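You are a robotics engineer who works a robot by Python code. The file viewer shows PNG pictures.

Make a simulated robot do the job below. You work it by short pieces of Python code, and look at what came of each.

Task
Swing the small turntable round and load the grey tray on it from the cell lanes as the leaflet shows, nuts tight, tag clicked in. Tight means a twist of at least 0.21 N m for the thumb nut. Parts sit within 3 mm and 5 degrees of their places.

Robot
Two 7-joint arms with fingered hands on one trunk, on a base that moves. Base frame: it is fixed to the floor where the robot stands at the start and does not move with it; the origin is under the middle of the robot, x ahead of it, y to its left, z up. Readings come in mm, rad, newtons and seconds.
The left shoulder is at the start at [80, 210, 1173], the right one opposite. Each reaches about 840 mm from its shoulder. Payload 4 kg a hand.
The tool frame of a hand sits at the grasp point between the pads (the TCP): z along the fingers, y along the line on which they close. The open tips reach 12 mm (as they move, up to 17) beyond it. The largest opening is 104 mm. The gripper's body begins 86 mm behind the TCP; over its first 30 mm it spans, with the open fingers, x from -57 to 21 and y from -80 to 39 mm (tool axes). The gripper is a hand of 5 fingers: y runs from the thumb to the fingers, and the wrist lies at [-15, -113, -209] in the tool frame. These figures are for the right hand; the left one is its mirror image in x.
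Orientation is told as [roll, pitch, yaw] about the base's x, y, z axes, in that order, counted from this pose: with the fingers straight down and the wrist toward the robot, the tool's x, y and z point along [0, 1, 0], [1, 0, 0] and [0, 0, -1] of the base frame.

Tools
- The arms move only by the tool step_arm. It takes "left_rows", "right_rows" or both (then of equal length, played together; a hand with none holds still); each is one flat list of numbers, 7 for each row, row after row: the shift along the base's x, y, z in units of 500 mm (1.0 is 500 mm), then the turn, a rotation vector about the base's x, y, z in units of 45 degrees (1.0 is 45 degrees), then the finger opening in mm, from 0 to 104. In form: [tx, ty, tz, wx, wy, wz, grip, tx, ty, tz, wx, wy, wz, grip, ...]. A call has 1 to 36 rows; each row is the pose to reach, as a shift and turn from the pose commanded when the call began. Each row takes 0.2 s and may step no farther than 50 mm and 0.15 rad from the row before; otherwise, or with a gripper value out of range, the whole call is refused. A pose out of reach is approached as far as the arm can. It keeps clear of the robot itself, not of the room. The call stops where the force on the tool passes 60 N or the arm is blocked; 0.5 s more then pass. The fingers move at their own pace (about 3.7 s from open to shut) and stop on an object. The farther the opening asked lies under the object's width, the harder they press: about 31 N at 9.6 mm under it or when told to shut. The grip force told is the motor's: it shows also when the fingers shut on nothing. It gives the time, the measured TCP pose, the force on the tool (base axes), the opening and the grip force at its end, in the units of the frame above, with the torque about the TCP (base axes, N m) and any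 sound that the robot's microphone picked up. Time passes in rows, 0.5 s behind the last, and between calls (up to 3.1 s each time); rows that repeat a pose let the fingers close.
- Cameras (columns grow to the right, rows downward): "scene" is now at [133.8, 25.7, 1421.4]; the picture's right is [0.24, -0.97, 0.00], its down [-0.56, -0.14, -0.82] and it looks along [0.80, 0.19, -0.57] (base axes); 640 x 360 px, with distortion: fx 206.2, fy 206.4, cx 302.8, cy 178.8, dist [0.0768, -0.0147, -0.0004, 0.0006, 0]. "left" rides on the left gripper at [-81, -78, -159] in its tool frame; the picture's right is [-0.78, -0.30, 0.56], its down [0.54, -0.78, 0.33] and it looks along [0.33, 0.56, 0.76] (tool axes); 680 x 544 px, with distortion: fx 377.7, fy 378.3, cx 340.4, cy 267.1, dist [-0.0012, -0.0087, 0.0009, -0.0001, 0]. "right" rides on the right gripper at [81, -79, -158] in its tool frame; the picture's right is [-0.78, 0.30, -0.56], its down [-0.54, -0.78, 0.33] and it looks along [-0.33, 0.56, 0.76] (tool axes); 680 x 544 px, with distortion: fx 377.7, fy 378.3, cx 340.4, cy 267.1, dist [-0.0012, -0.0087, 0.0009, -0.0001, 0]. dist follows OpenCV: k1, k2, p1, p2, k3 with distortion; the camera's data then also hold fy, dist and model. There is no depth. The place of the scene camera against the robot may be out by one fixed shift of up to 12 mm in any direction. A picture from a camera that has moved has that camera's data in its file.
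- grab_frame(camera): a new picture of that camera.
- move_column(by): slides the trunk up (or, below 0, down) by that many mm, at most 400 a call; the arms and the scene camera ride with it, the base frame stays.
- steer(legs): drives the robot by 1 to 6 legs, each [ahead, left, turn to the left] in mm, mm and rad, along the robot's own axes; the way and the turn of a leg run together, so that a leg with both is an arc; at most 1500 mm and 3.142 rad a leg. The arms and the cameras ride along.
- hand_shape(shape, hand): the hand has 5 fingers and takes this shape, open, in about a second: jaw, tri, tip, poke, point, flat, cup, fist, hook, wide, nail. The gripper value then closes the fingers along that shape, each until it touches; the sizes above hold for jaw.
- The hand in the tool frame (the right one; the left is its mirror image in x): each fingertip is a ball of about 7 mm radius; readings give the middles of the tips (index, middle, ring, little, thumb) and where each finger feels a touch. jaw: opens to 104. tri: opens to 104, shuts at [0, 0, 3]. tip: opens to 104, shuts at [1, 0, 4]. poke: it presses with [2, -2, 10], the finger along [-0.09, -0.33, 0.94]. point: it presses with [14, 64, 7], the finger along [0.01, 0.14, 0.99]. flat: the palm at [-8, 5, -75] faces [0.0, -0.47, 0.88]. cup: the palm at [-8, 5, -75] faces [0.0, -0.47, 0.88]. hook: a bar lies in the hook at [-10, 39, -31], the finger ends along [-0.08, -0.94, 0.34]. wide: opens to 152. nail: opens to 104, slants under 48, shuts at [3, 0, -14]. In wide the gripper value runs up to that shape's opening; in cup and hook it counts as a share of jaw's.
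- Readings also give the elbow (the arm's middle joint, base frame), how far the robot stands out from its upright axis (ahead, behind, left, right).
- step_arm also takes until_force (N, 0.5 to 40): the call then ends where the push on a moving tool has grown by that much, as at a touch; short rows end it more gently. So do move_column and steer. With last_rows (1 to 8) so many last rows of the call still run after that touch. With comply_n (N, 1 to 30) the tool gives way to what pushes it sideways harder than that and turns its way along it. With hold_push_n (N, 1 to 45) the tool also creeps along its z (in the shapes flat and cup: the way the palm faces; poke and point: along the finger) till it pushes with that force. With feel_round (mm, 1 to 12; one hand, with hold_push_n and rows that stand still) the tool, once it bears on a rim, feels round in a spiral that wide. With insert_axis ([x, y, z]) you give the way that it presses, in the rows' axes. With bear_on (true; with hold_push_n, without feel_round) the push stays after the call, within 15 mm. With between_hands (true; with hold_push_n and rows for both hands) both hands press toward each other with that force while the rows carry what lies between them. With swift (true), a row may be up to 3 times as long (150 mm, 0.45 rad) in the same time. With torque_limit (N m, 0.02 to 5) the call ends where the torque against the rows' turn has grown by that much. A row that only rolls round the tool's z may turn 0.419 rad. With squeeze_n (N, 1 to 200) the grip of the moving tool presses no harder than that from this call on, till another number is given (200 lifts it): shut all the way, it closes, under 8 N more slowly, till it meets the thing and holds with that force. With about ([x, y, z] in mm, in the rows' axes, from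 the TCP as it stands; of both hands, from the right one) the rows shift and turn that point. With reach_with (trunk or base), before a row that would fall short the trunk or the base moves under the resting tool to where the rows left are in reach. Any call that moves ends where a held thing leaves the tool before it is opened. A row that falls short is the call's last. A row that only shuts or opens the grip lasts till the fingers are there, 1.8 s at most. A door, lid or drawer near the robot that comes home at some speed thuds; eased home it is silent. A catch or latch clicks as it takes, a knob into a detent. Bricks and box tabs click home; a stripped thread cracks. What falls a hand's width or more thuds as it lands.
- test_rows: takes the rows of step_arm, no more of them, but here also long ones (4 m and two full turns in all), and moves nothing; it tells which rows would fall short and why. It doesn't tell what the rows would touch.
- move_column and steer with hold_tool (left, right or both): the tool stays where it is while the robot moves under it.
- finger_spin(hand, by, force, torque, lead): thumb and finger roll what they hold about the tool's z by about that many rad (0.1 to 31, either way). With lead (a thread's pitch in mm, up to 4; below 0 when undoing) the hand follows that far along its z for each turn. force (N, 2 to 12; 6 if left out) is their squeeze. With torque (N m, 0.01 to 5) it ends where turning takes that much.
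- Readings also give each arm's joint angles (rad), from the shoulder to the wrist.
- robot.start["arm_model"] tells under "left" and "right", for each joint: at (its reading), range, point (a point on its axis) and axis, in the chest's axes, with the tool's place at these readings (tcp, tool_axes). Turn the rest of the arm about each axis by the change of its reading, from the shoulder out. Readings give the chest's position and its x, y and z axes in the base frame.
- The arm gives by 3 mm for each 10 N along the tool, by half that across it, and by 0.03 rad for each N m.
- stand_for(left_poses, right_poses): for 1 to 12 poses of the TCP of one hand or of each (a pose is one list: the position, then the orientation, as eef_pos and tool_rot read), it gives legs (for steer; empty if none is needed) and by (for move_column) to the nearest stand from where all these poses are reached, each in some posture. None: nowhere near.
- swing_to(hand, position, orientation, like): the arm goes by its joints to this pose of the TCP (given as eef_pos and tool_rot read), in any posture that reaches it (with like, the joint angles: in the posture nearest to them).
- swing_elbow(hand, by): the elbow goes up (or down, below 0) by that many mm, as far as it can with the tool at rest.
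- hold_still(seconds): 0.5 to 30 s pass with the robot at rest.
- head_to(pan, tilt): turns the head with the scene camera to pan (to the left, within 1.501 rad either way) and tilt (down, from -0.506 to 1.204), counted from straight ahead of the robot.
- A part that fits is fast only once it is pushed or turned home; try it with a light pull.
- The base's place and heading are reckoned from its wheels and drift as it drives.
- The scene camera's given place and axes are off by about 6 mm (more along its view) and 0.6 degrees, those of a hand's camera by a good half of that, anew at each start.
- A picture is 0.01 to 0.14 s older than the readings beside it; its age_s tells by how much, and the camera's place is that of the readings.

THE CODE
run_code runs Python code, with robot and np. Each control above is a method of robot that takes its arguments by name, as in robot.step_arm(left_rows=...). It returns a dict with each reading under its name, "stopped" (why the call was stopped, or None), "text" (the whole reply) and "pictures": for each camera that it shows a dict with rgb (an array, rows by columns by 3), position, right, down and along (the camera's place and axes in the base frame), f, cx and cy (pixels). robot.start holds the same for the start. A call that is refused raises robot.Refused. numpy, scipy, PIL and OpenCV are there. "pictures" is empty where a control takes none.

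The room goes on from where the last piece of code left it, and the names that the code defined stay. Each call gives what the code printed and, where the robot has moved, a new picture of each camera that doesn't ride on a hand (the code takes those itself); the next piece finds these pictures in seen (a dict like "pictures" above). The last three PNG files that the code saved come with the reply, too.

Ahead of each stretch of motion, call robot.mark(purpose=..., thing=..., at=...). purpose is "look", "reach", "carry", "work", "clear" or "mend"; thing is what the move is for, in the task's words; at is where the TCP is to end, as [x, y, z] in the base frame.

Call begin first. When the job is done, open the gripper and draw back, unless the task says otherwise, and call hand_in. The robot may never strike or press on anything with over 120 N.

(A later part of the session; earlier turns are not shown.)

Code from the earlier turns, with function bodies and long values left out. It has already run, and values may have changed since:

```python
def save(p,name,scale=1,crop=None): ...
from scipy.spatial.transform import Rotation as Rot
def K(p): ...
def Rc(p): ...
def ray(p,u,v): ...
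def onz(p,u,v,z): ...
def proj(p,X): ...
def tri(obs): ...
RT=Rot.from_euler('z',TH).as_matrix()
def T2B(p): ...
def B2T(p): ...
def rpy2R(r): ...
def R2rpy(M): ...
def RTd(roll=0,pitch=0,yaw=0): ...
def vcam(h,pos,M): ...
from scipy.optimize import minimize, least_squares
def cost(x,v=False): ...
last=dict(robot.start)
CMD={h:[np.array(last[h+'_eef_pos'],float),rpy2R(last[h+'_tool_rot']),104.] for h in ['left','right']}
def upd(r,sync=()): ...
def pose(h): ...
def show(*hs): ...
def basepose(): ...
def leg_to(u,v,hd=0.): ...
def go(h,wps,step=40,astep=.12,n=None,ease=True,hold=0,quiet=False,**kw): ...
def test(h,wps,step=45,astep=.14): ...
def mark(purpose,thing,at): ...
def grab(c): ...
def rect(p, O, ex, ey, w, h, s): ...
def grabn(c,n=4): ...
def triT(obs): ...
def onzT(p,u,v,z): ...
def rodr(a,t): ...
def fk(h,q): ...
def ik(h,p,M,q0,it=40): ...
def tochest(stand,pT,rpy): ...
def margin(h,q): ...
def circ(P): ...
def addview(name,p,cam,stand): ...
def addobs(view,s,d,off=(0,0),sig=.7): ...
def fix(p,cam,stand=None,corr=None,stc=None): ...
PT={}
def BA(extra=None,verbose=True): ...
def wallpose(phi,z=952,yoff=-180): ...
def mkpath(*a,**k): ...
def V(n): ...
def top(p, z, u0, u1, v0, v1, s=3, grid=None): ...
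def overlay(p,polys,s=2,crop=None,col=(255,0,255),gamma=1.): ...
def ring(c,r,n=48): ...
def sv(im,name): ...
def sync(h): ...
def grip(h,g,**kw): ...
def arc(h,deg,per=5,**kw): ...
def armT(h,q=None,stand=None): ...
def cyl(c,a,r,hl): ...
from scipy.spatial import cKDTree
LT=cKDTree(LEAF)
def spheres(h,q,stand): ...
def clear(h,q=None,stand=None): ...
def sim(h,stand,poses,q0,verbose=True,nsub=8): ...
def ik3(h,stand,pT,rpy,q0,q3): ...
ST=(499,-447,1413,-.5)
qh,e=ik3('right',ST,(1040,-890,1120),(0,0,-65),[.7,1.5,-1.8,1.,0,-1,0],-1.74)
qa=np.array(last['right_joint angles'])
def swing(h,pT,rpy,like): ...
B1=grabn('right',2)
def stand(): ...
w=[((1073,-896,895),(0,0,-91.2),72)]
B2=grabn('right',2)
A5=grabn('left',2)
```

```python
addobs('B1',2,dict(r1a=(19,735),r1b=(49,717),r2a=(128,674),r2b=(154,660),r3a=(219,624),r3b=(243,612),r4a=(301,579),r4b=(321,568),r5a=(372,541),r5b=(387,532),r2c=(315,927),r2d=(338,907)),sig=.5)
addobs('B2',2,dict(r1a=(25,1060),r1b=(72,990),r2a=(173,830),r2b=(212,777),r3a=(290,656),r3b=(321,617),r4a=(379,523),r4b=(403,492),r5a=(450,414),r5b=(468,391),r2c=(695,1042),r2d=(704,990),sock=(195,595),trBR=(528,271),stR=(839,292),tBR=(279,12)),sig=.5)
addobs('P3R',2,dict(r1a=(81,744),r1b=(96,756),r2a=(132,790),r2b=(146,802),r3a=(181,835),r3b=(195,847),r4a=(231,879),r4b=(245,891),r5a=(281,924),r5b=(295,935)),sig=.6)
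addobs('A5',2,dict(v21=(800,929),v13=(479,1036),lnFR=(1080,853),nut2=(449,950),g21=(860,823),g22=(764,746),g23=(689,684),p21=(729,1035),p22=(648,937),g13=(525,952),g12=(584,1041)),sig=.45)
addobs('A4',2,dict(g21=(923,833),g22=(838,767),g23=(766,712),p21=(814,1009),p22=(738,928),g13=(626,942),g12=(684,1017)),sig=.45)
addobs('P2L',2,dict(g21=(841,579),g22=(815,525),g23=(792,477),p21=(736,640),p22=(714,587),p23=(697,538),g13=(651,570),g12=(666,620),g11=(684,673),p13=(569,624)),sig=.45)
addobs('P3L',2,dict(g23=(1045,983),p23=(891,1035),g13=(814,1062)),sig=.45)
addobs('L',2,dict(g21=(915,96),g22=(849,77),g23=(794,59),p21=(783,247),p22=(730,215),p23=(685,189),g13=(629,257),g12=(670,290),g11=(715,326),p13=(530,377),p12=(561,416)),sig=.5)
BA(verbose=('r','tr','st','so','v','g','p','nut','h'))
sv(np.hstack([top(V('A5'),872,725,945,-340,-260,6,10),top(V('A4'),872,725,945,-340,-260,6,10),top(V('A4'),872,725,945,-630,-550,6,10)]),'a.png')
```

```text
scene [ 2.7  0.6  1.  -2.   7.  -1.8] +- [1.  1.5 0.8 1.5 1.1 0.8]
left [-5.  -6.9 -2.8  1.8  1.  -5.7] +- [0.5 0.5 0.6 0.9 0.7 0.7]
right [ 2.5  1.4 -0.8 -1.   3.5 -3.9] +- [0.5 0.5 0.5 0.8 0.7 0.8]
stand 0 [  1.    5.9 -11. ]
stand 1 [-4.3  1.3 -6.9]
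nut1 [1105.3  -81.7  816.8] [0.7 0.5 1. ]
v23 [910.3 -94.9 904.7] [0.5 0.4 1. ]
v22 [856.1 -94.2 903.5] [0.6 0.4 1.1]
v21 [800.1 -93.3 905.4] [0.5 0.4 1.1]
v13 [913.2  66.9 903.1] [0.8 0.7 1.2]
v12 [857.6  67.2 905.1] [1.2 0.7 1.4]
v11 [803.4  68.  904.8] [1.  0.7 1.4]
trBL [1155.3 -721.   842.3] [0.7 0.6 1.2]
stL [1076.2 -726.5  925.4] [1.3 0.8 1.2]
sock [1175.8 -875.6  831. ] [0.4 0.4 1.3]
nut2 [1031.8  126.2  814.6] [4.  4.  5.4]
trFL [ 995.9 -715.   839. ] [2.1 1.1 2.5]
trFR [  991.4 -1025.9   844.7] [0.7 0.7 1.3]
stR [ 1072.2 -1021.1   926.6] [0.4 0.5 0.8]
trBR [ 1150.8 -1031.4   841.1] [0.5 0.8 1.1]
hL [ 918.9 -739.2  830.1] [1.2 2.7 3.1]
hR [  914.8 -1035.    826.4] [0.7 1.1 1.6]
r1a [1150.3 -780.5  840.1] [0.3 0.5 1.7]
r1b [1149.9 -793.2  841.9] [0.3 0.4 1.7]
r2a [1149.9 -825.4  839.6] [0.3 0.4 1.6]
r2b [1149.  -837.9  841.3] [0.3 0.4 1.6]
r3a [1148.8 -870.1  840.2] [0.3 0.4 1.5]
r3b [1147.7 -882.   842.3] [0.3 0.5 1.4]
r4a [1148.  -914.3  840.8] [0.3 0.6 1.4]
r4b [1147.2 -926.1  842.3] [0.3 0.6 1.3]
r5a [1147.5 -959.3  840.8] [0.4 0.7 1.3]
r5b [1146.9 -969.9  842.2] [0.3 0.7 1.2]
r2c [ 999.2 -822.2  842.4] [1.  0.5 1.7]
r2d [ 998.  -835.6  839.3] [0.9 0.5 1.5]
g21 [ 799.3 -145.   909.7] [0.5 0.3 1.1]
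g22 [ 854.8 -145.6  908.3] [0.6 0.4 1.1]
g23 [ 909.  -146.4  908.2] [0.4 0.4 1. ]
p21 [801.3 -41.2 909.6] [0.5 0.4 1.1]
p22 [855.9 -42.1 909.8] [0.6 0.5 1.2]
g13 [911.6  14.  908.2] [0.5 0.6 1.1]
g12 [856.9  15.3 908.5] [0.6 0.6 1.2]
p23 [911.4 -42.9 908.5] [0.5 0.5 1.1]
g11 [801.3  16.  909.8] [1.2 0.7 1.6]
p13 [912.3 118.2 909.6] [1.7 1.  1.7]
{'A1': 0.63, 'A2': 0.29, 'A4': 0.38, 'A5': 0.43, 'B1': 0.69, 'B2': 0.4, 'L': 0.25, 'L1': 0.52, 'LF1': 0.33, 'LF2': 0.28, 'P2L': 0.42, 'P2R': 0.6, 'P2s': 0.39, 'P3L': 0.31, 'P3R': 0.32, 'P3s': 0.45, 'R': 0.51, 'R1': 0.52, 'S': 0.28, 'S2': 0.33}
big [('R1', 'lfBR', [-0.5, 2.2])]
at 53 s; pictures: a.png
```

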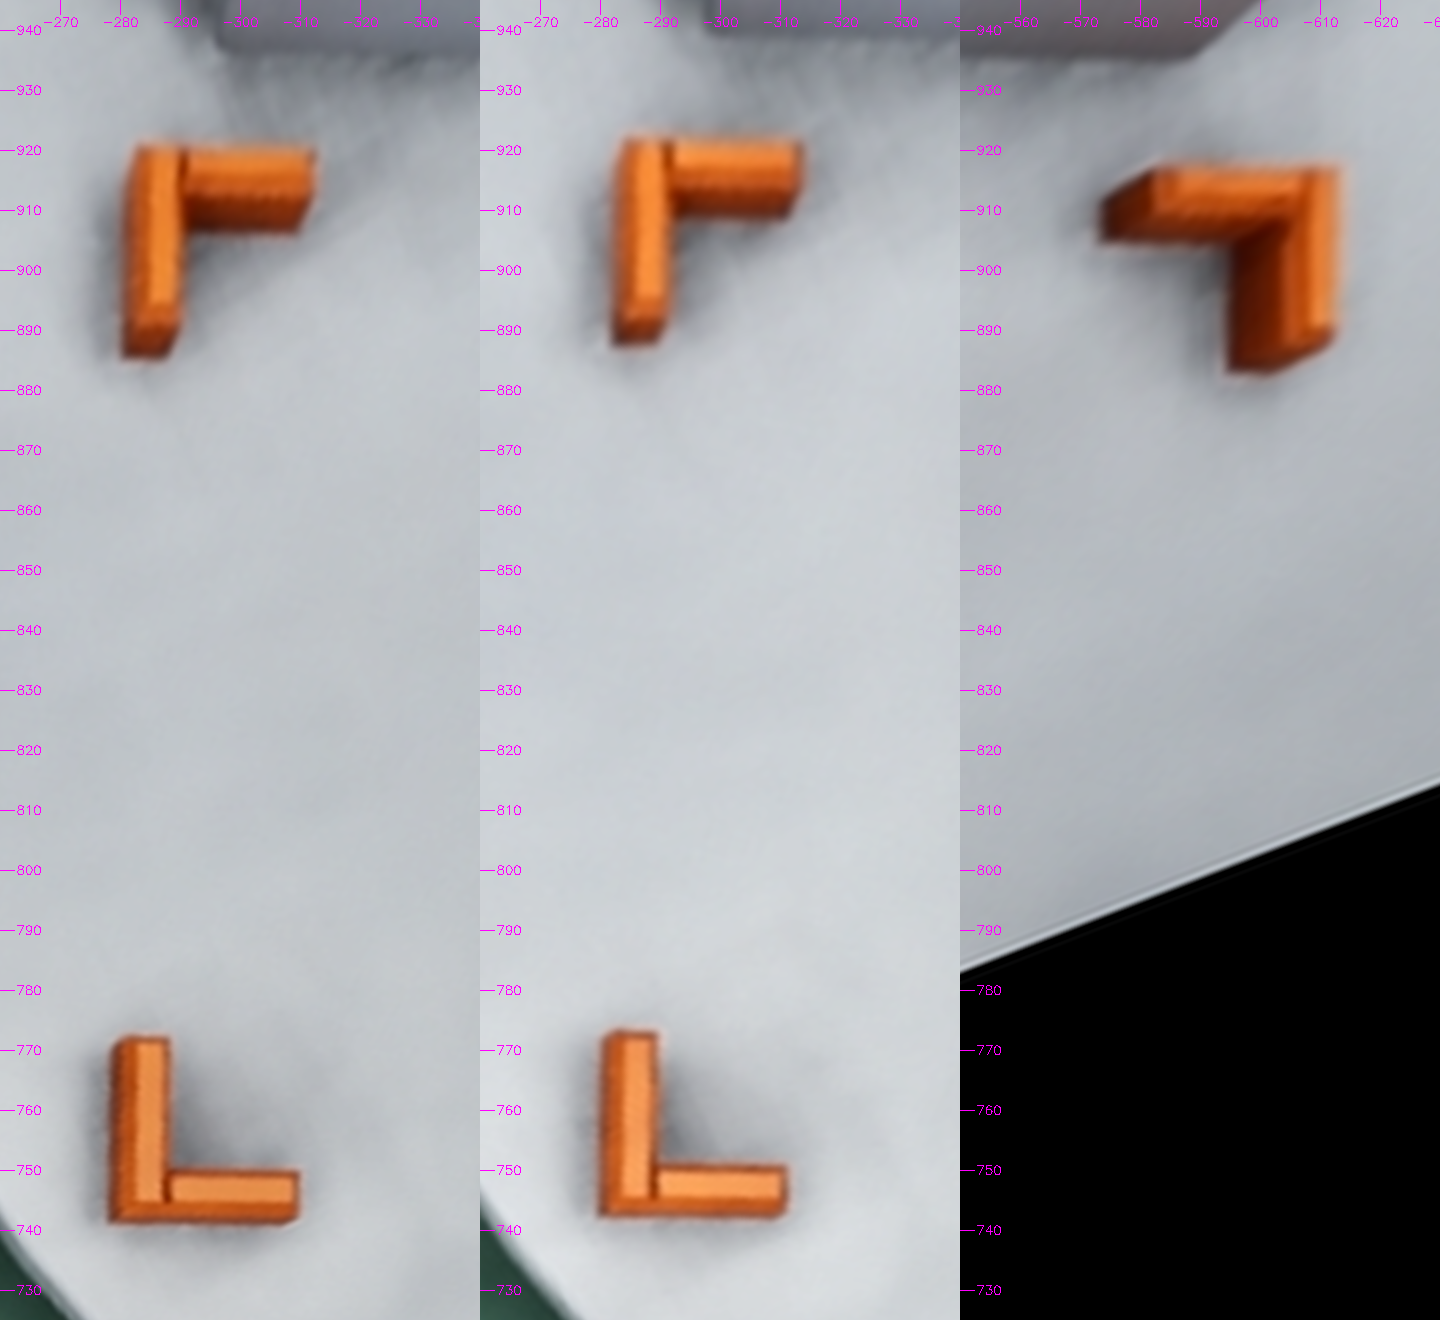

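```python
sync('right')
mark('reach','grey tray',(1078,-896.7,831))
go('right',[((1078,-896.7,865),(0,0,-91),70),((1078,-896.7,831),None,70)],step=18);print(clear('right'))
r=grip('right',0,hold=1,squeeze_n=200)
B3=grabn('right',2);save(B3,'a.png',1.5)
GP=pose('right')
```

```text
t 54.3 stopped None []
right T [1079.  -897.3  831.2] [ -0.1  -0.1 -90.8] F(T) [-0.2  2.1  1.8] M [-0.11  0.08  0.  ] w 69.2 gf 0.1 q [0.499, 1.051, -1.628, 0.442, 0.674, -1.189, 1.895] elb [ 798. -801. 1178.]
   right_touch [None, [-10.6, 58.7, -6.3], None, None, None]
(41, 'elbow')
t 55.8 stopped None []
right T [1078.1 -897.1  829.2] [  0.1   0.3 -90.5] F(T) [-1.  -0.5 -0.2] M [ 0.1  -0.    0.18] w 47.1 gf 31.1 q [0.51, 1.049, -1.628, 0.449, 0.675, -1.183, 1.887] elb [ 793. -804. 1177.]
   right_touch [[5.3, 29.9, 4.3], [-11.2, 28.3, 4.5], [-28.3, 29.0, 0.2], [-43.5, 27.9, -11.0], [0.0, -29.5, 2.7]]
at 56 s; pictures: scene, a.png
```

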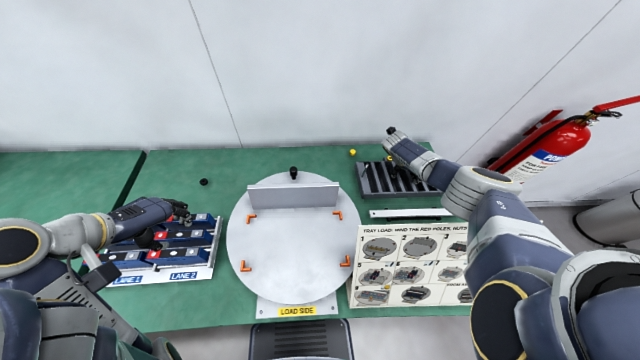

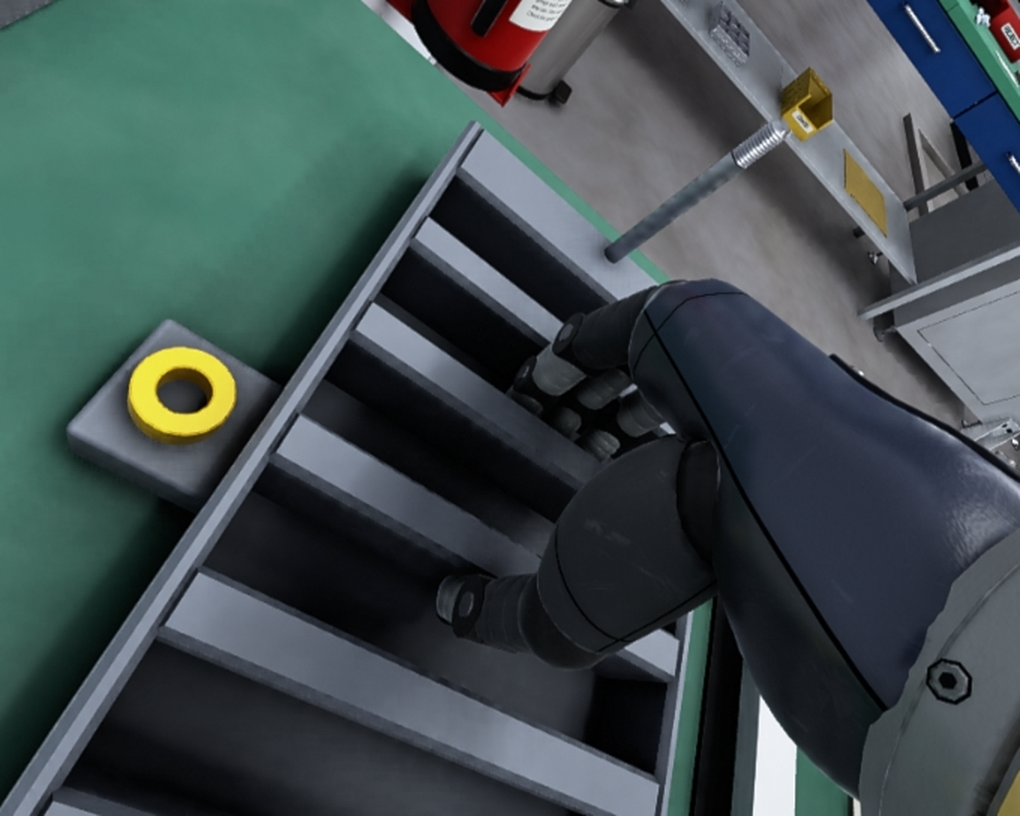

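```python
sync('right')
mark('carry','grey tray',(825,-424,884))
go('right',[((1078,-897,880),None)],step=20,hold=0);print(clear('right'))
B4=grabn('right',2);save(B4,'a.png',1.5)
W=[((1070,-860,985),(0,0,-85)),((1020,-620,1025),(0,0,-15)),((900,-450,1025),(0,0,75)),((828,-408,1010),(0,0,89.5)),((826,-408,950),(0,0,89.5)),((825,-424,912),(0,0,89.5))]
qs=sim('right',stand(),W,last['right_joint angles']);test('right',W)
```

```text
t 57.8 stopped None []
right T [1077.8 -896.9  880.9] [  0.1   0.3 -90.9] F(T) [ 0.1  0.5 -8.1] M [-0.16  0.01  0.02] w 44.9 gf 31.4 q [0.628, 1.134, -1.665, 0.689, 0.691, -1.333, 1.916] elb [ 786. -836. 1205.]
   right_touch [[4.9, 28.8, 4.2], [-10.9, 28.6, 4.3], [-27.9, 28.6, 0.4], [-43.7, 26.5, -9.7], [0.2, -30.2, 3.5]]
(64, 'elbow')
[1070 -860  985] [  0   0 -85] err 0.000 m 0.43 [ 0.74  1.29 -1.64  1.08  0.73 -1.58  1.9 ] elb [ 776. -871. 1246.] wr [1045. -748. 1194.] (70, 'elbow')
[1020 -620 1025] [  0   0 -15] err 0.000 m 0.70 [ 0.75  1.37 -1.77  1.79  0.68 -1.31  1.47] elb [ 780. -875. 1273.] wr [ 907. -605. 1234.] (109, 'elbow')
[ 900 -450 1025] [ 0  0 75] err 0.000 m 0.58 [ 0.56  1.59 -1.95  1.83  1.53 -0.56 -0.07] elb [ 821. -837. 1341.] wr [ 885. -564. 1234.] (119, 'hand')
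[ 828 -408 1010] [ 0.  0. 90.] err 0.001 m 0.58 [ 0.43  1.54 -1.99  1.9   1.46 -0.55 -0.1 ] elb [ 843. -802. 1327.] wr [ 842. -522. 1219.] (125, 'hand')
[ 826 -408  950] [ 0.  0. 90.] err 0.001 m 0.46 [ 0.4   1.4  -2.11  1.81  1.31 -0.46 -0.08] elb [ 845. -793. 1289.] wr [ 840. -522. 1159.] (84, 'wrist')
[ 825 -424  912] [ 0.  0. 90.] err 0.000 m 0.37 [ 0.43  1.33 -2.19  1.75  1.28 -0.39 -0.15] elb [ 838. -800. 1269.] wr [ 839. -538. 1121.] (49, 'wrist')
31 every row is in reach
right fingertips at the last pose, as now bent (base frame): [[899.0, -135.0, 909.0], [914.0, -129.0, 909.0], [929.0, -126.0, 913.0], [946.0, -124.0, 925.0], [922.0, -199.0, 910.0]]
at 58 s; pictures: scene, a.png
```

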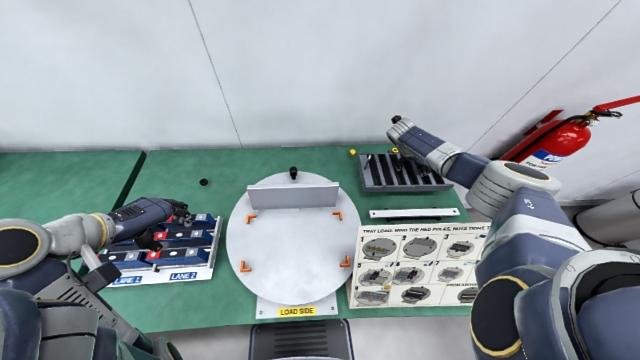

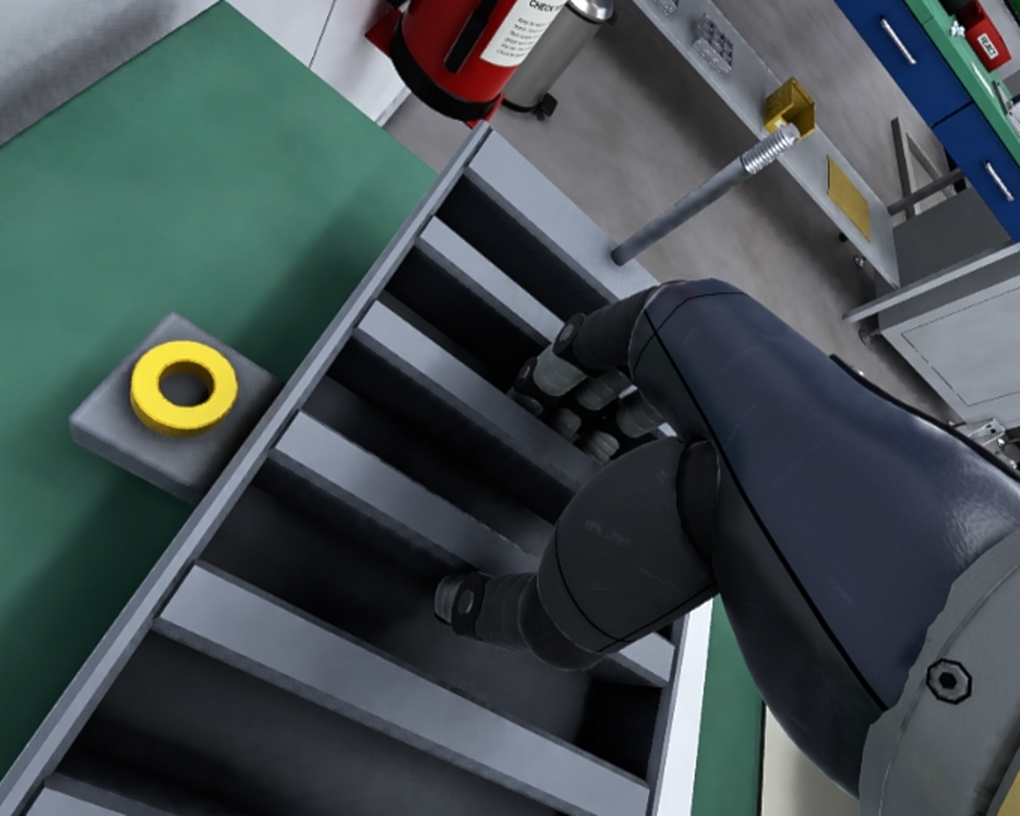

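```python
def Rz(d): return Rot.from_euler('z',d,degrees=True).as_matrix()
TC0=np.array([1073.2,-874.5,810.5]);TRAY={k:Rz(-1.0).T@(PT[k]-TC0) for k in PT if k[0]=='r' or k[:2] in('tr','st','so')}
def fitpose(model,obs,c0,yaw0,planar=False):
    def f(x):
        R_=Rot.from_euler('xyz',x[3:],degrees=True).as_matrix();out=[]
        for p,s,d in obs:
            X=np.array([model[k] for k in d])@R_.T+x[:3];out.append((proj(p,T2B(X))-((np.array(list(d.values()))+.5)/s-.5)).ravel())
        if planar:out.append([(x[2]-c0[2])*planar,x[3]*10,x[4]*10])
        return np.concatenate(out)
    o=least_squares(f,np.r_[c0,0,0,yaw0],loss='soft_l1');return o.x,np.sqrt((o.fun**2).mean())
oB3=dict(sock=(182,390),trBR=(476,120),stR=(780,127),r2a=(165,624),r2b=(202,569),r3a=(277,452),r3b=(303,415),r4a=(355,330),r4b=(374,302),r5a=(415,238),r5b=(430,217))
oB4=dict(sock=(184,384),trBR=(484,121),stR=(790,131),r2a=(162,614),r2b=(199,563),r3a=(275,446),r3b=(303,411),r4a=(358,329),r4b=(379,300),r5a=(420,238),r5b=(436,217))
print(fitpose(TRAY,[(fix(B3,'right'),1.5,oB3)],TC0,-1))
x,e=fitpose(TRAY,[(fix(B4,'right'),1.5,oB4)],TC0+[0,0,50],-1);print(x,e)
def handT(h): return B2T(last[h+'_eef_pos']),RT.T@rpy2R(last[h+'_tool_rot'])
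hp,hM=handT('right');INH=(hM.T@(x[:3]-hp),hM.T@Rot.from_euler('xyz',x[3:],degrees=True).as_matrix())
out=np.array([(a,b,z) for a in np.linspace(-80,80,9) for b in np.linspace(-155,155,17) for z in(0,31)]+[(0,b,z) for b in(-147,147) for z in(60,90,116)]+[(116,b,0) for b in(-20,20)])
rows,_=mkpath('right',W);p0,M0,_g=CMD['right']
ls=spheres('left',None,None)+[('tip',handT('left')[0]+handT('left')[1]@np.array(t),12) for t in last['left_fingertips']]
WALL=cKDTree([(970+s*(7+(970-z)*.2)+(v+449)*.016,v,z) for s in(-1,1) for z in np.linspace(862,970,12) for v in np.linspace(-597,-301,31)])
for rw_ in rows[::2]:
    p=B2T(p0+rw_[:3]*500);M=RT.T@Rot.from_rotvec(rw_[3:6]*np.pi/4).as_matrix()@M0
    X=(out@INH[1].T+INH[0])@M.T+p
    print(p.round(0),'leaf',LT.query(X)[0].min().round(0),'wall',WALL.query(X)[0].min().round(0),'left',round(min(np.linalg.norm(X-s[1],axis=1).min()-s[2] for s in ls)),'umax',X[:,0].max().round(0),'zmin',X[:,2].min().round(0))
```

```text
(array([1071.721, -876.555,  808.897,   -0.036,   -0.969,   -0.709]), np.float64(0.6596221695434275))
[1073.486 -875.753  859.799   -1.03    -0.658   -2.425] 0.7373447465263492
[1077. -891.  903.] leaf 258.0 wall 117.0 left 553 umax 1188.0 zmin 878.0
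[1071. -865.  981.] leaf 208.0 wall 97.0 left 513 umax 1182.0 zmin 955.0
[1064. -828.  998.] leaf 164.0 wall 70.0 left 487 umax 1171.0 zmin 972.0
[1056. -779. 1009.] leaf 123.0 wall 28.0 left 439 umax 1186.0 zmin 984.0
[1048. -726. 1018.] leaf 92.0 wall 24.0 left 375 umax 1193.0 zmin 992.0
[1037. -674. 1023.] leaf 70.0 wall 30.0 left 325 umax 1190.0 zmin 997.0
[1024. -630. 1025.] leaf 56.0 wall 33.0 left 298 umax 1176.0 zmin 999.0
[1010. -598. 1025.] leaf 53.0 wall 34.0 left 296 umax 1152.0 zmin 999.0
[ 998. -571. 1025.] leaf 44.0 wall 33.0 left 289 umax 1141.0 zmin 999.0
[ 985. -547. 1025.] leaf 42.0 wall 34.0 left 268 umax 1141.0 zmin 999.0
[ 971. -524. 1025.] leaf 33.0 wall 33.0 left 245 umax 1130.0 zmin 999.0
[ 952. -500. 1025.] leaf 22.0 wall 32.0 left 218 umax 1106.0 zmin 999.0
[ 928. -475. 1025.] leaf 12.0 wall 32.0 left 156 umax 1068.0 zmin 999.0
[ 896. -447. 1025.] leaf 11.0 wall 32.0 left 99 umax 1013.0 zmin 999.0
[ 828. -408. 1009.] leaf 20.0 wall 52.0 left 72 umax 918.0 zmin 984.0
[ 826. -414.  930.] leaf 32.0 wall 38.0 left 87 umax 916.0 zmin 904.0
at 58 s; pictures: none, as the robot has not moved
```

```python
def handfor(c,yaw,inh):
    M=Rz(yaw)@inh[1].T;return np.array(c)-M@inh[0],RT@M
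pT,MT=handfor((829.8,-446.7,884),179.15,INH);print(pT,np.degrees(R2rpy(RT.T@MT)))
W=[((1075,-860,997),(0,0,-85)),((1040,-600,1030),(0,0,-15)),((925,-410,1030),(0,0,75)),((835,-392,1005),MT)]
test('right',W)
go('right',W,step=35,astep=.11);print(clear('right'))
qs=sim('right',stand(),[((828,-400,950),MT),(pT,MT),(pT-[0,0,23],MT)],last['right_joint angles'])
B5=grabn('right',2);save(B5,'a.png',1.5)
```

```text
[ 824.704 -425.302  904.661] [-0.573  1.334 90.718]
29 every row is in reach
right fingertips at the last pose, as now bent (base frame): [[898.0, -101.0, 1001.0], [913.0, -96.0, 1001.0], [929.0, -92.0, 1005.0], [945.0, -90.0, 1017.0], [923.0, -165.0, 1004.0]]
t 65.5 stopped None []
right T [ 833.2 -392.9 1006.4] [ 0.1  1.2 90.3] F(T) [-0.4 -0.1 -6.5] M [ 0.2   0.   -0.02] w 44.5 gf 31.4 q [0.412, 1.401, -1.871, 1.852, 1.395, -0.716, -0.129] elb [ 839. -797. 1284.]
   right_touch [[6.4, 29.3, 4.1], [-10.1, 29.6, 3.5], [-27.5, 29.0, 0.6], [-43.6, 26.6, -10.2], [0.5, -30.9, 2.9]]
(135, 'fore')
[ 828 -400  950]  err 0.000 m 0.57 [ 0.42  1.29 -1.99  1.78  1.28 -0.62 -0.17] elb [ 834. -795. 1253.] wr [ 842. -508. 1162.] (86, 'fore')
[ 825. -425.  905.]  err 0.000 m 0.46 [ 0.49  1.21 -2.11  1.73  1.25 -0.53 -0.26] elb [ 819. -810. 1234.] wr [ 839. -534. 1117.] (43, 'fore')
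[ 825. -425.  882.]  err 0.000 m 0.42 [ 0.48  1.17 -2.14  1.67  1.24 -0.49 -0.29] elb [ 817. -805. 1221.] wr [ 839. -534. 1094.] (27, 'fore')
at 66 s; pictures: scene, a.png
```

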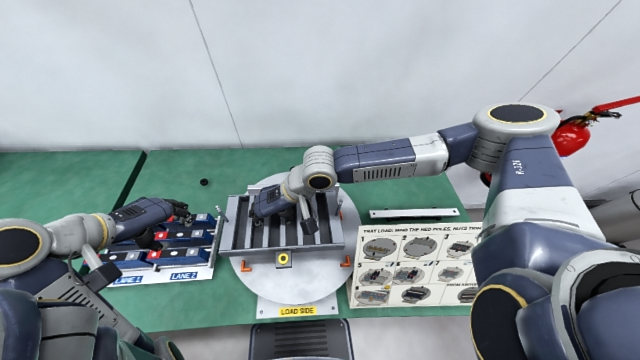

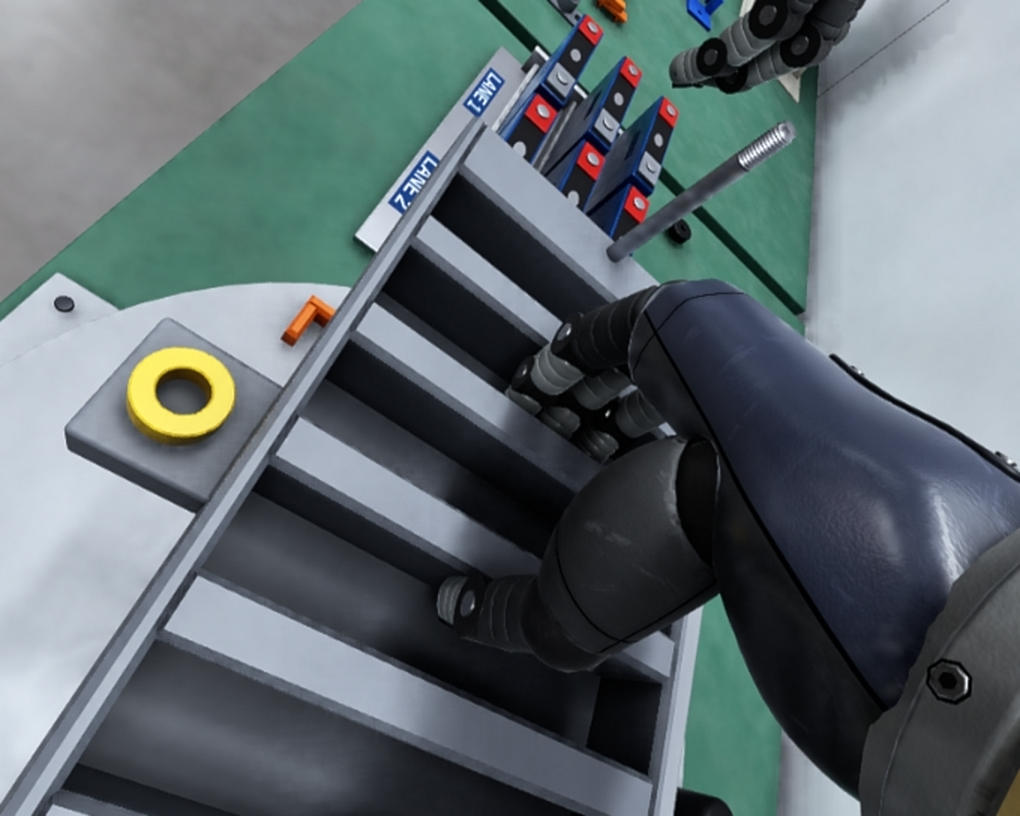

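```python
addview('B5',B5,'right',2)
addobs('B5',1.5,dict(scL=(64,303),bFL=(57,272),lnFR=(354,235),lnFL=(504,46),v11=(576,54),v12=(618,99),v13=(659,140),p21=(542,111),p22=(592,159),p23=(639,203),g11=(562,78),g12=(608,124),g13=(652,167),p13=(670,109),nut2=(680,231)),sig=.55)
oB5=dict(sock=(181,390),trBR=(478,118),stR=(786,128),r2a=(165,630),r2b=(200,575),r3a=(277,454),r3b=(303,418),r4a=(355,331),r4b=(375,302),r5a=(415,237),r5b=(431,216))
hp,hM=handT('right');x,e=fitpose(TRAY,[(fix(B5,'right'),1.5,oB5)],hp+hM@INH[0],179);print(x,e)
INH=(hM.T@(x[:3]-hp),hM.T@Rot.from_euler('xyz',x[3:],degrees=True).as_matrix())
pT,MT=handfor((829.8,-446.7,883),179.15,INH);print(pT,np.degrees(R2rpy(RT.T@MT)))
sync('right')
go('right',[((828,-400,950),MT),(pT,MT)],step=25);print(clear('right'))
B6=grabn('right',2);save(B6,'a.png',1.5);A6=grabn('left',2);save(A6,'b.png',4,(340,0,680,380))
```

```text
[ 839.688 -414.873  986.33     0.48    -1.483  180.105] 0.794666578513812
[ 823.2   -424.766  903.081] [-1.427  0.727 89.271]
t 67.1 stopped None []
right T [ 824.5 -424.6  902.3] [-1.8  0.6 89.2] F(T) [ 0.2 -0.6 -7.9] M [ 0.15  0.01 -0.01] w 44.5 gf 30.5 q [0.508, 1.215, -2.133, 1.763, 1.124, -0.497, -0.145] elb [ 819. -812. 1233.]
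   right_touch [[5.2, 29.1, 4.0], [-11.0, 29.6, 4.1], [-27.3, 28.8, 0.5], [-42.7, 26.8, -9.0], [0.0, -30.5, 2.6]]
(37, 'fore')
at 67 s; pictures: scene, a.png, b.png
```

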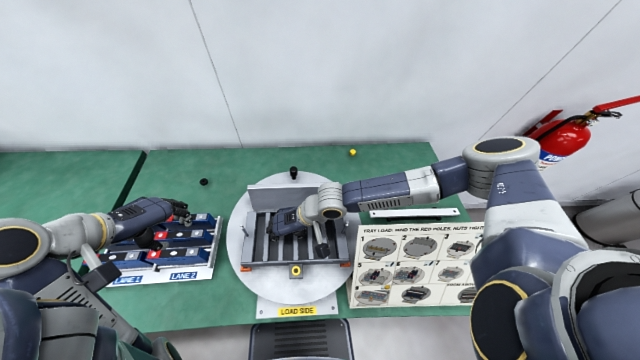

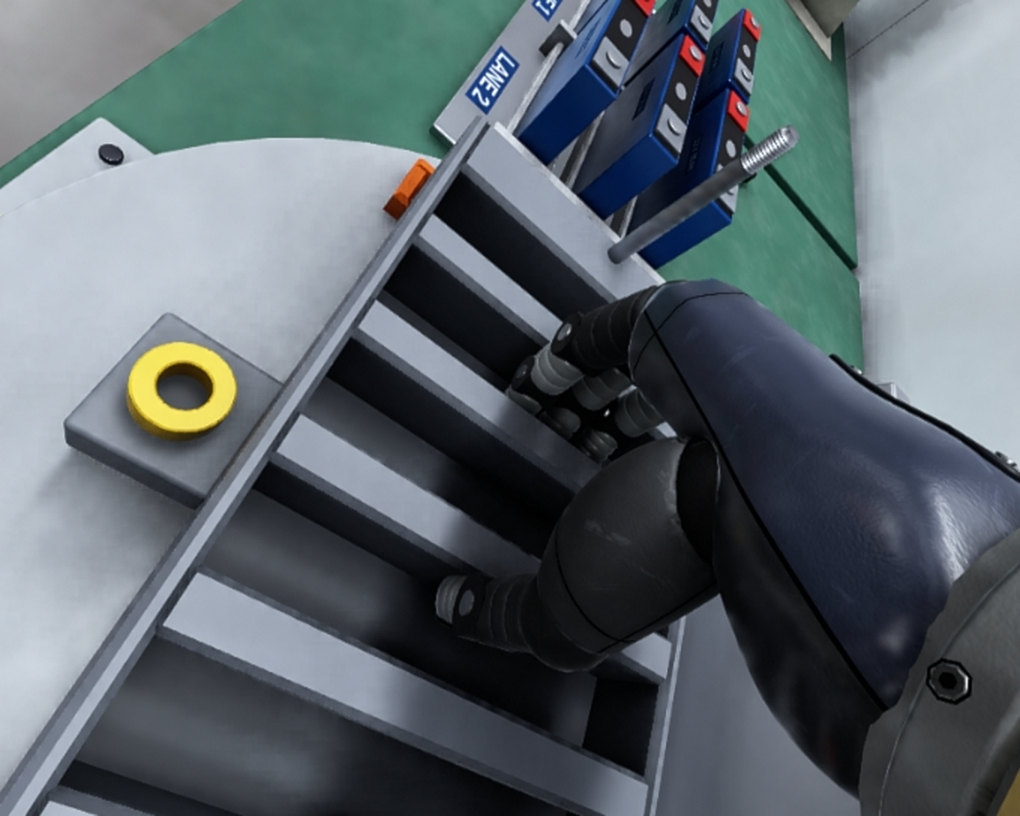

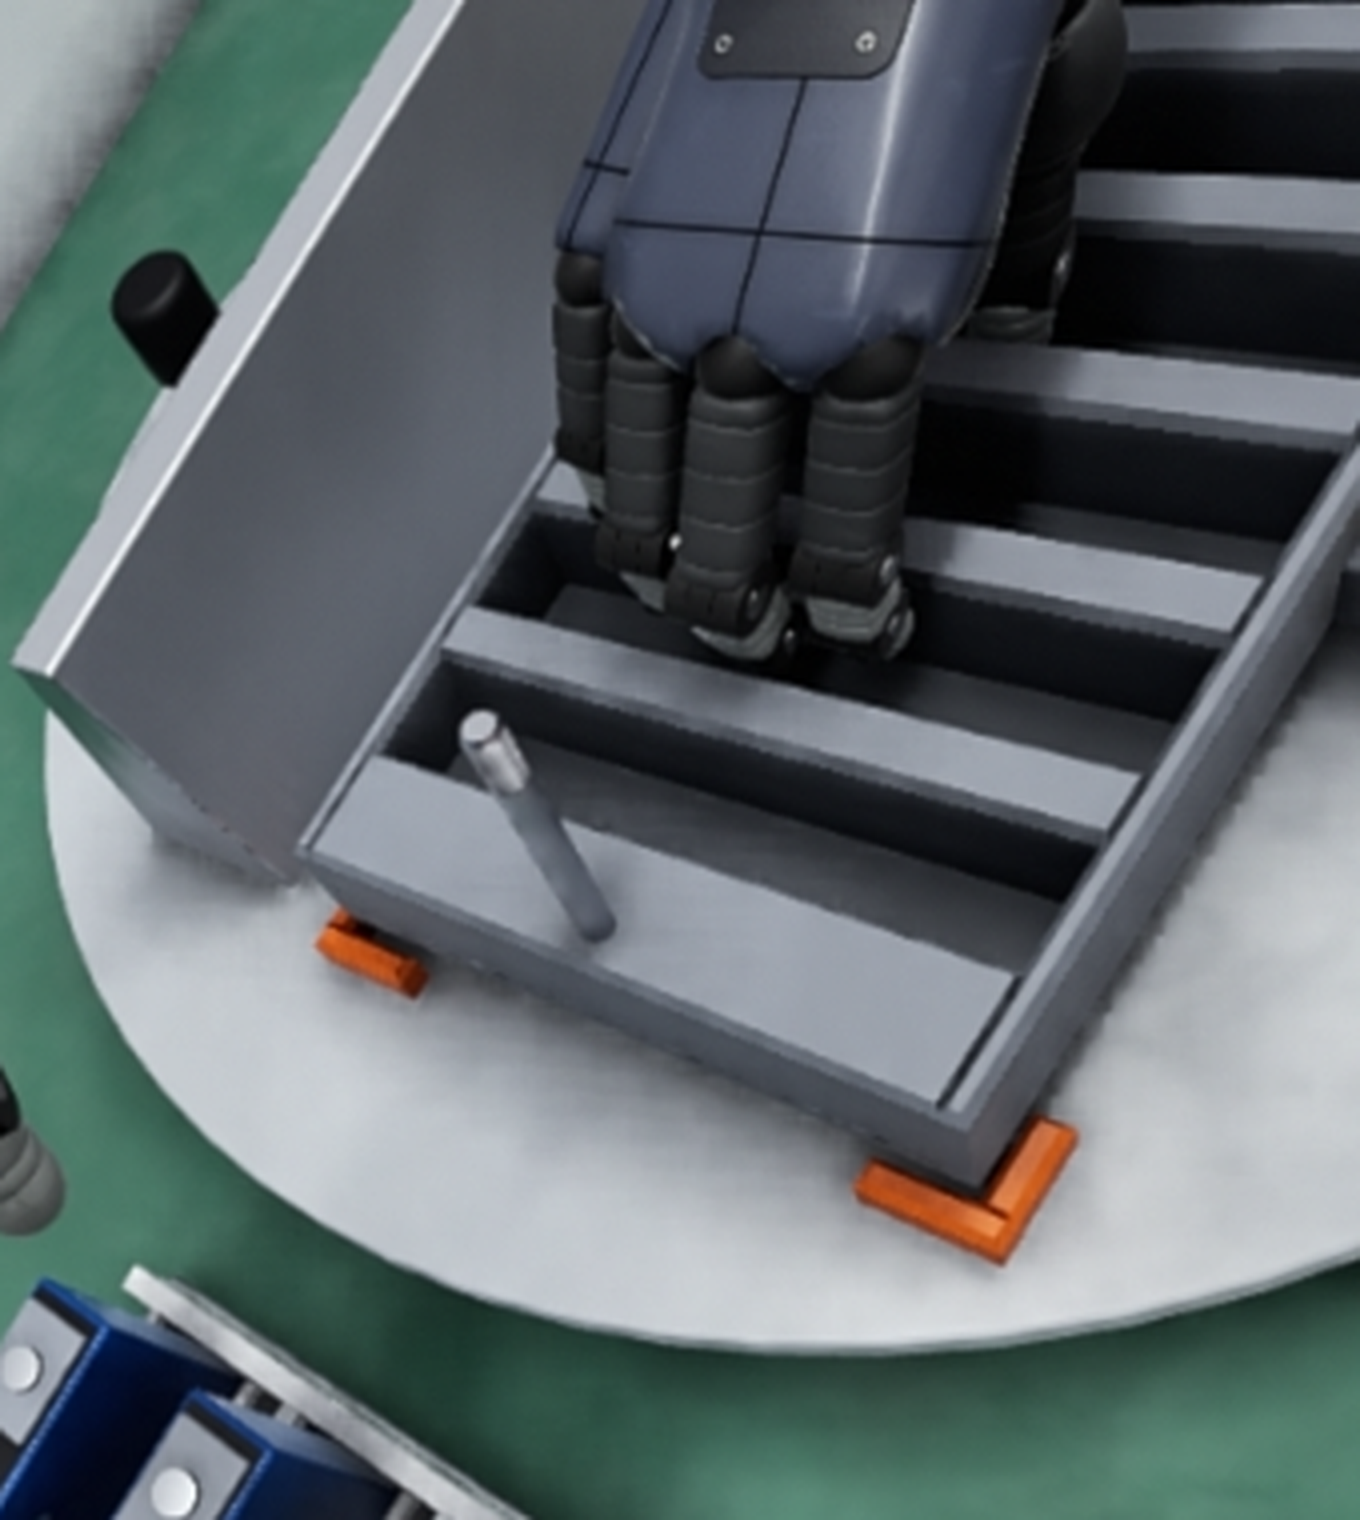

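```python
TM=dict(trBR=(79.5,-155,31.5),trBRb=(79.5,-155,0),trFR=(-79.5,-155,31.5),trBL=(79.5,155,31.5),trFL=(-79.5,155,31.5),stR=(0,-147.3,116),stL=(0,147.3,116),sock=(102.4,0,20.5))
for i in range(1,6):
    b=44.4*(3-i);TM.update({f'r{i}a':(75,b+6.1,31),f'r{i}b':(75,b-6.1,31),f'r{i}c':(-75,b+6.1,31),f'r{i}d':(-75,b-6.1,31)})
def off(d,s,o): return {k:(u+o[0]*s,v+o[1]*s) for k,(u,v) in d.items()}
oA6=off(dict(trBR=(966,1124),trBRb=(980,1188),trFR=(297,852),stR=(481,727),r5b=(1106,831),r5a=(1138,777),r4b=(1230,630),r4a=(1261,578),r3b=(1356,432),r5d=(443,645),r5c=(470,606)),4,(340,0))
print(fitpose(TM,[(fix(A6,'left'),4,oA6)],[830,-446,883],179))
oB6=dict(sock=(182,385),trBR=(484,116),stR=(790,132),r2a=(165,622),r2b=(200,569),r3a=(277,449),r3b=(303,413),r4a=(357,328),r4b=(377,299),r5a=(419,235),r5b=(434,214))
print(fitpose(TM,[(fix(B6,'right'),1.5,oB6)],[830,-446,883],179))
print(B2T(A6['position']),B2T(A5['position']))
S5=grabn('scene',3)
sv(np.hstack([top(fix(A6,'left'),873,725,945,-340,-260,5,10),top(fix(B6,'right'),873,725,945,-340,-260,5,10),top(fix(B5,'right'),873,725,945,-340,-260,5,10)]),'a.png')
sv(np.vstack([top(V('S4'),870,725,945,-630,-260,3,20),top(fix(S5,'scene'),914,725,945,-630,-260,3,20)]),'b.png')
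```

```text
(array([ 829.047, -448.805,  883.582,   -0.706,   -0.025,  178.889]), np.float64(1.463651943306409))
(array([ 829.762, -444.967,  883.163,   -0.813,    0.036,  178.647]), np.float64(0.6683593252629425))
[ 688.206 -204.759 1221.9  ] [ 687.882 -204.451 1221.9  ]
at 67 s; pictures: a.png, b.png
```

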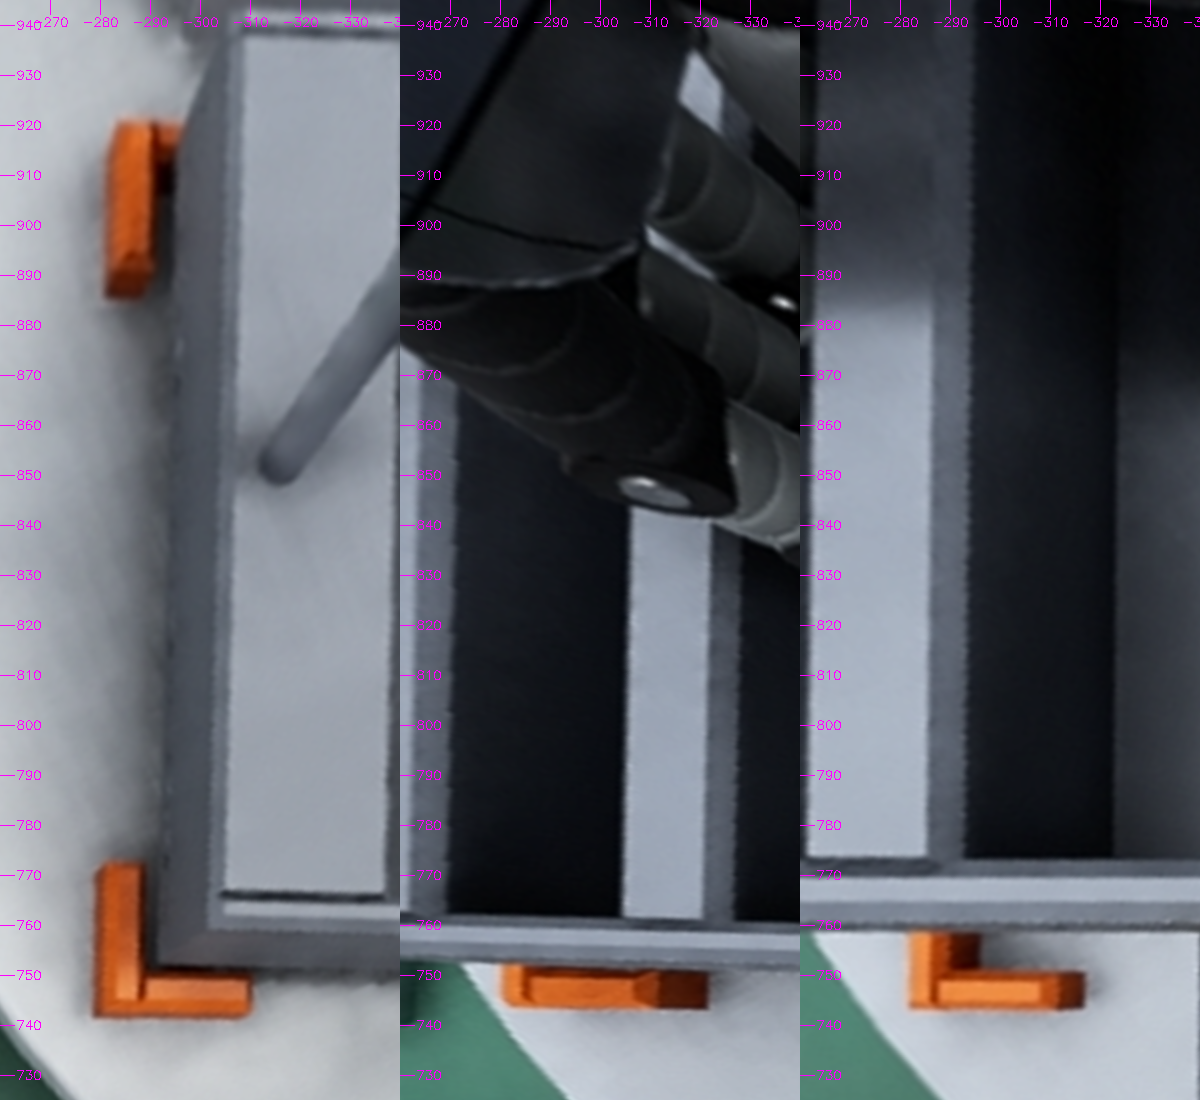

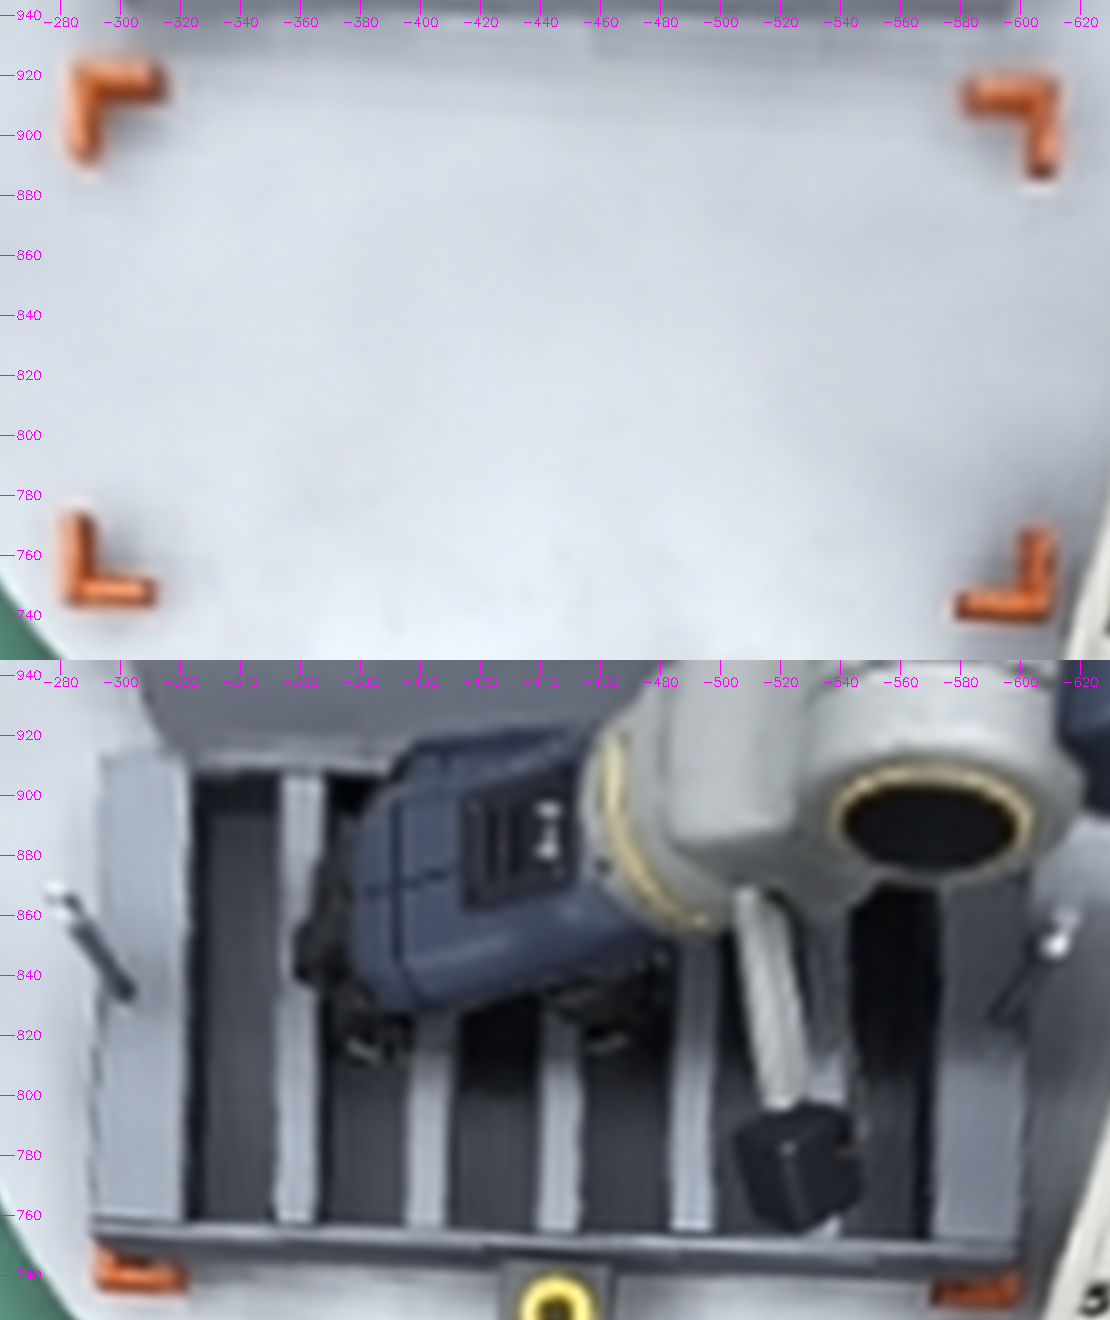

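```python
def rel(h,d=(0,0,0),r=(0,0,0),g=None):
    return (B2T(CMD[h][0])+d, RT@Rot.from_euler('xyz',r,degrees=True).as_matrix()@RT.T@CMD[h][1],g)
r=go('right',[rel('right',(0,0,-7),(-.5,0,.25)),rel('right',(0,0,-25),(-.5,0,.25))],step=3,until_force=10);print(clear('right'))
A7=grabn('left',2);save(A7,'b.png',4,(340,0,680,380));B7=grabn('right',2);save(B7,'a.png',1.5)
```

```text
t 69.5 stopped stopped in row 9 (right hand): the force on the tool changed by as much as was asked; the commanded pose now lies on the row's line, as far along as the tool got []
right T [ 825.3 -424.4  885.5] [-2.1  1.1 89.4] F(T) [ 2.2  1.4 -5.5] M [ 0.22 -0.03 -0.02] w 44.4 gf 31.3 q [0.494, 1.176, -2.149, 1.719, 1.098, -0.487, -0.152] elb [ 818. -804. 1222.]
   right_touch [[5.8, 28.6, 3.5], [-10.8, 28.8, 4.5], [-27.3, 29.2, 1.0], [-42.2, 27.3, -8.9], [-0.2, -30.7, 3.1]]
(25, 'fore')
at 70 s; pictures: scene, b.png, a.png
```

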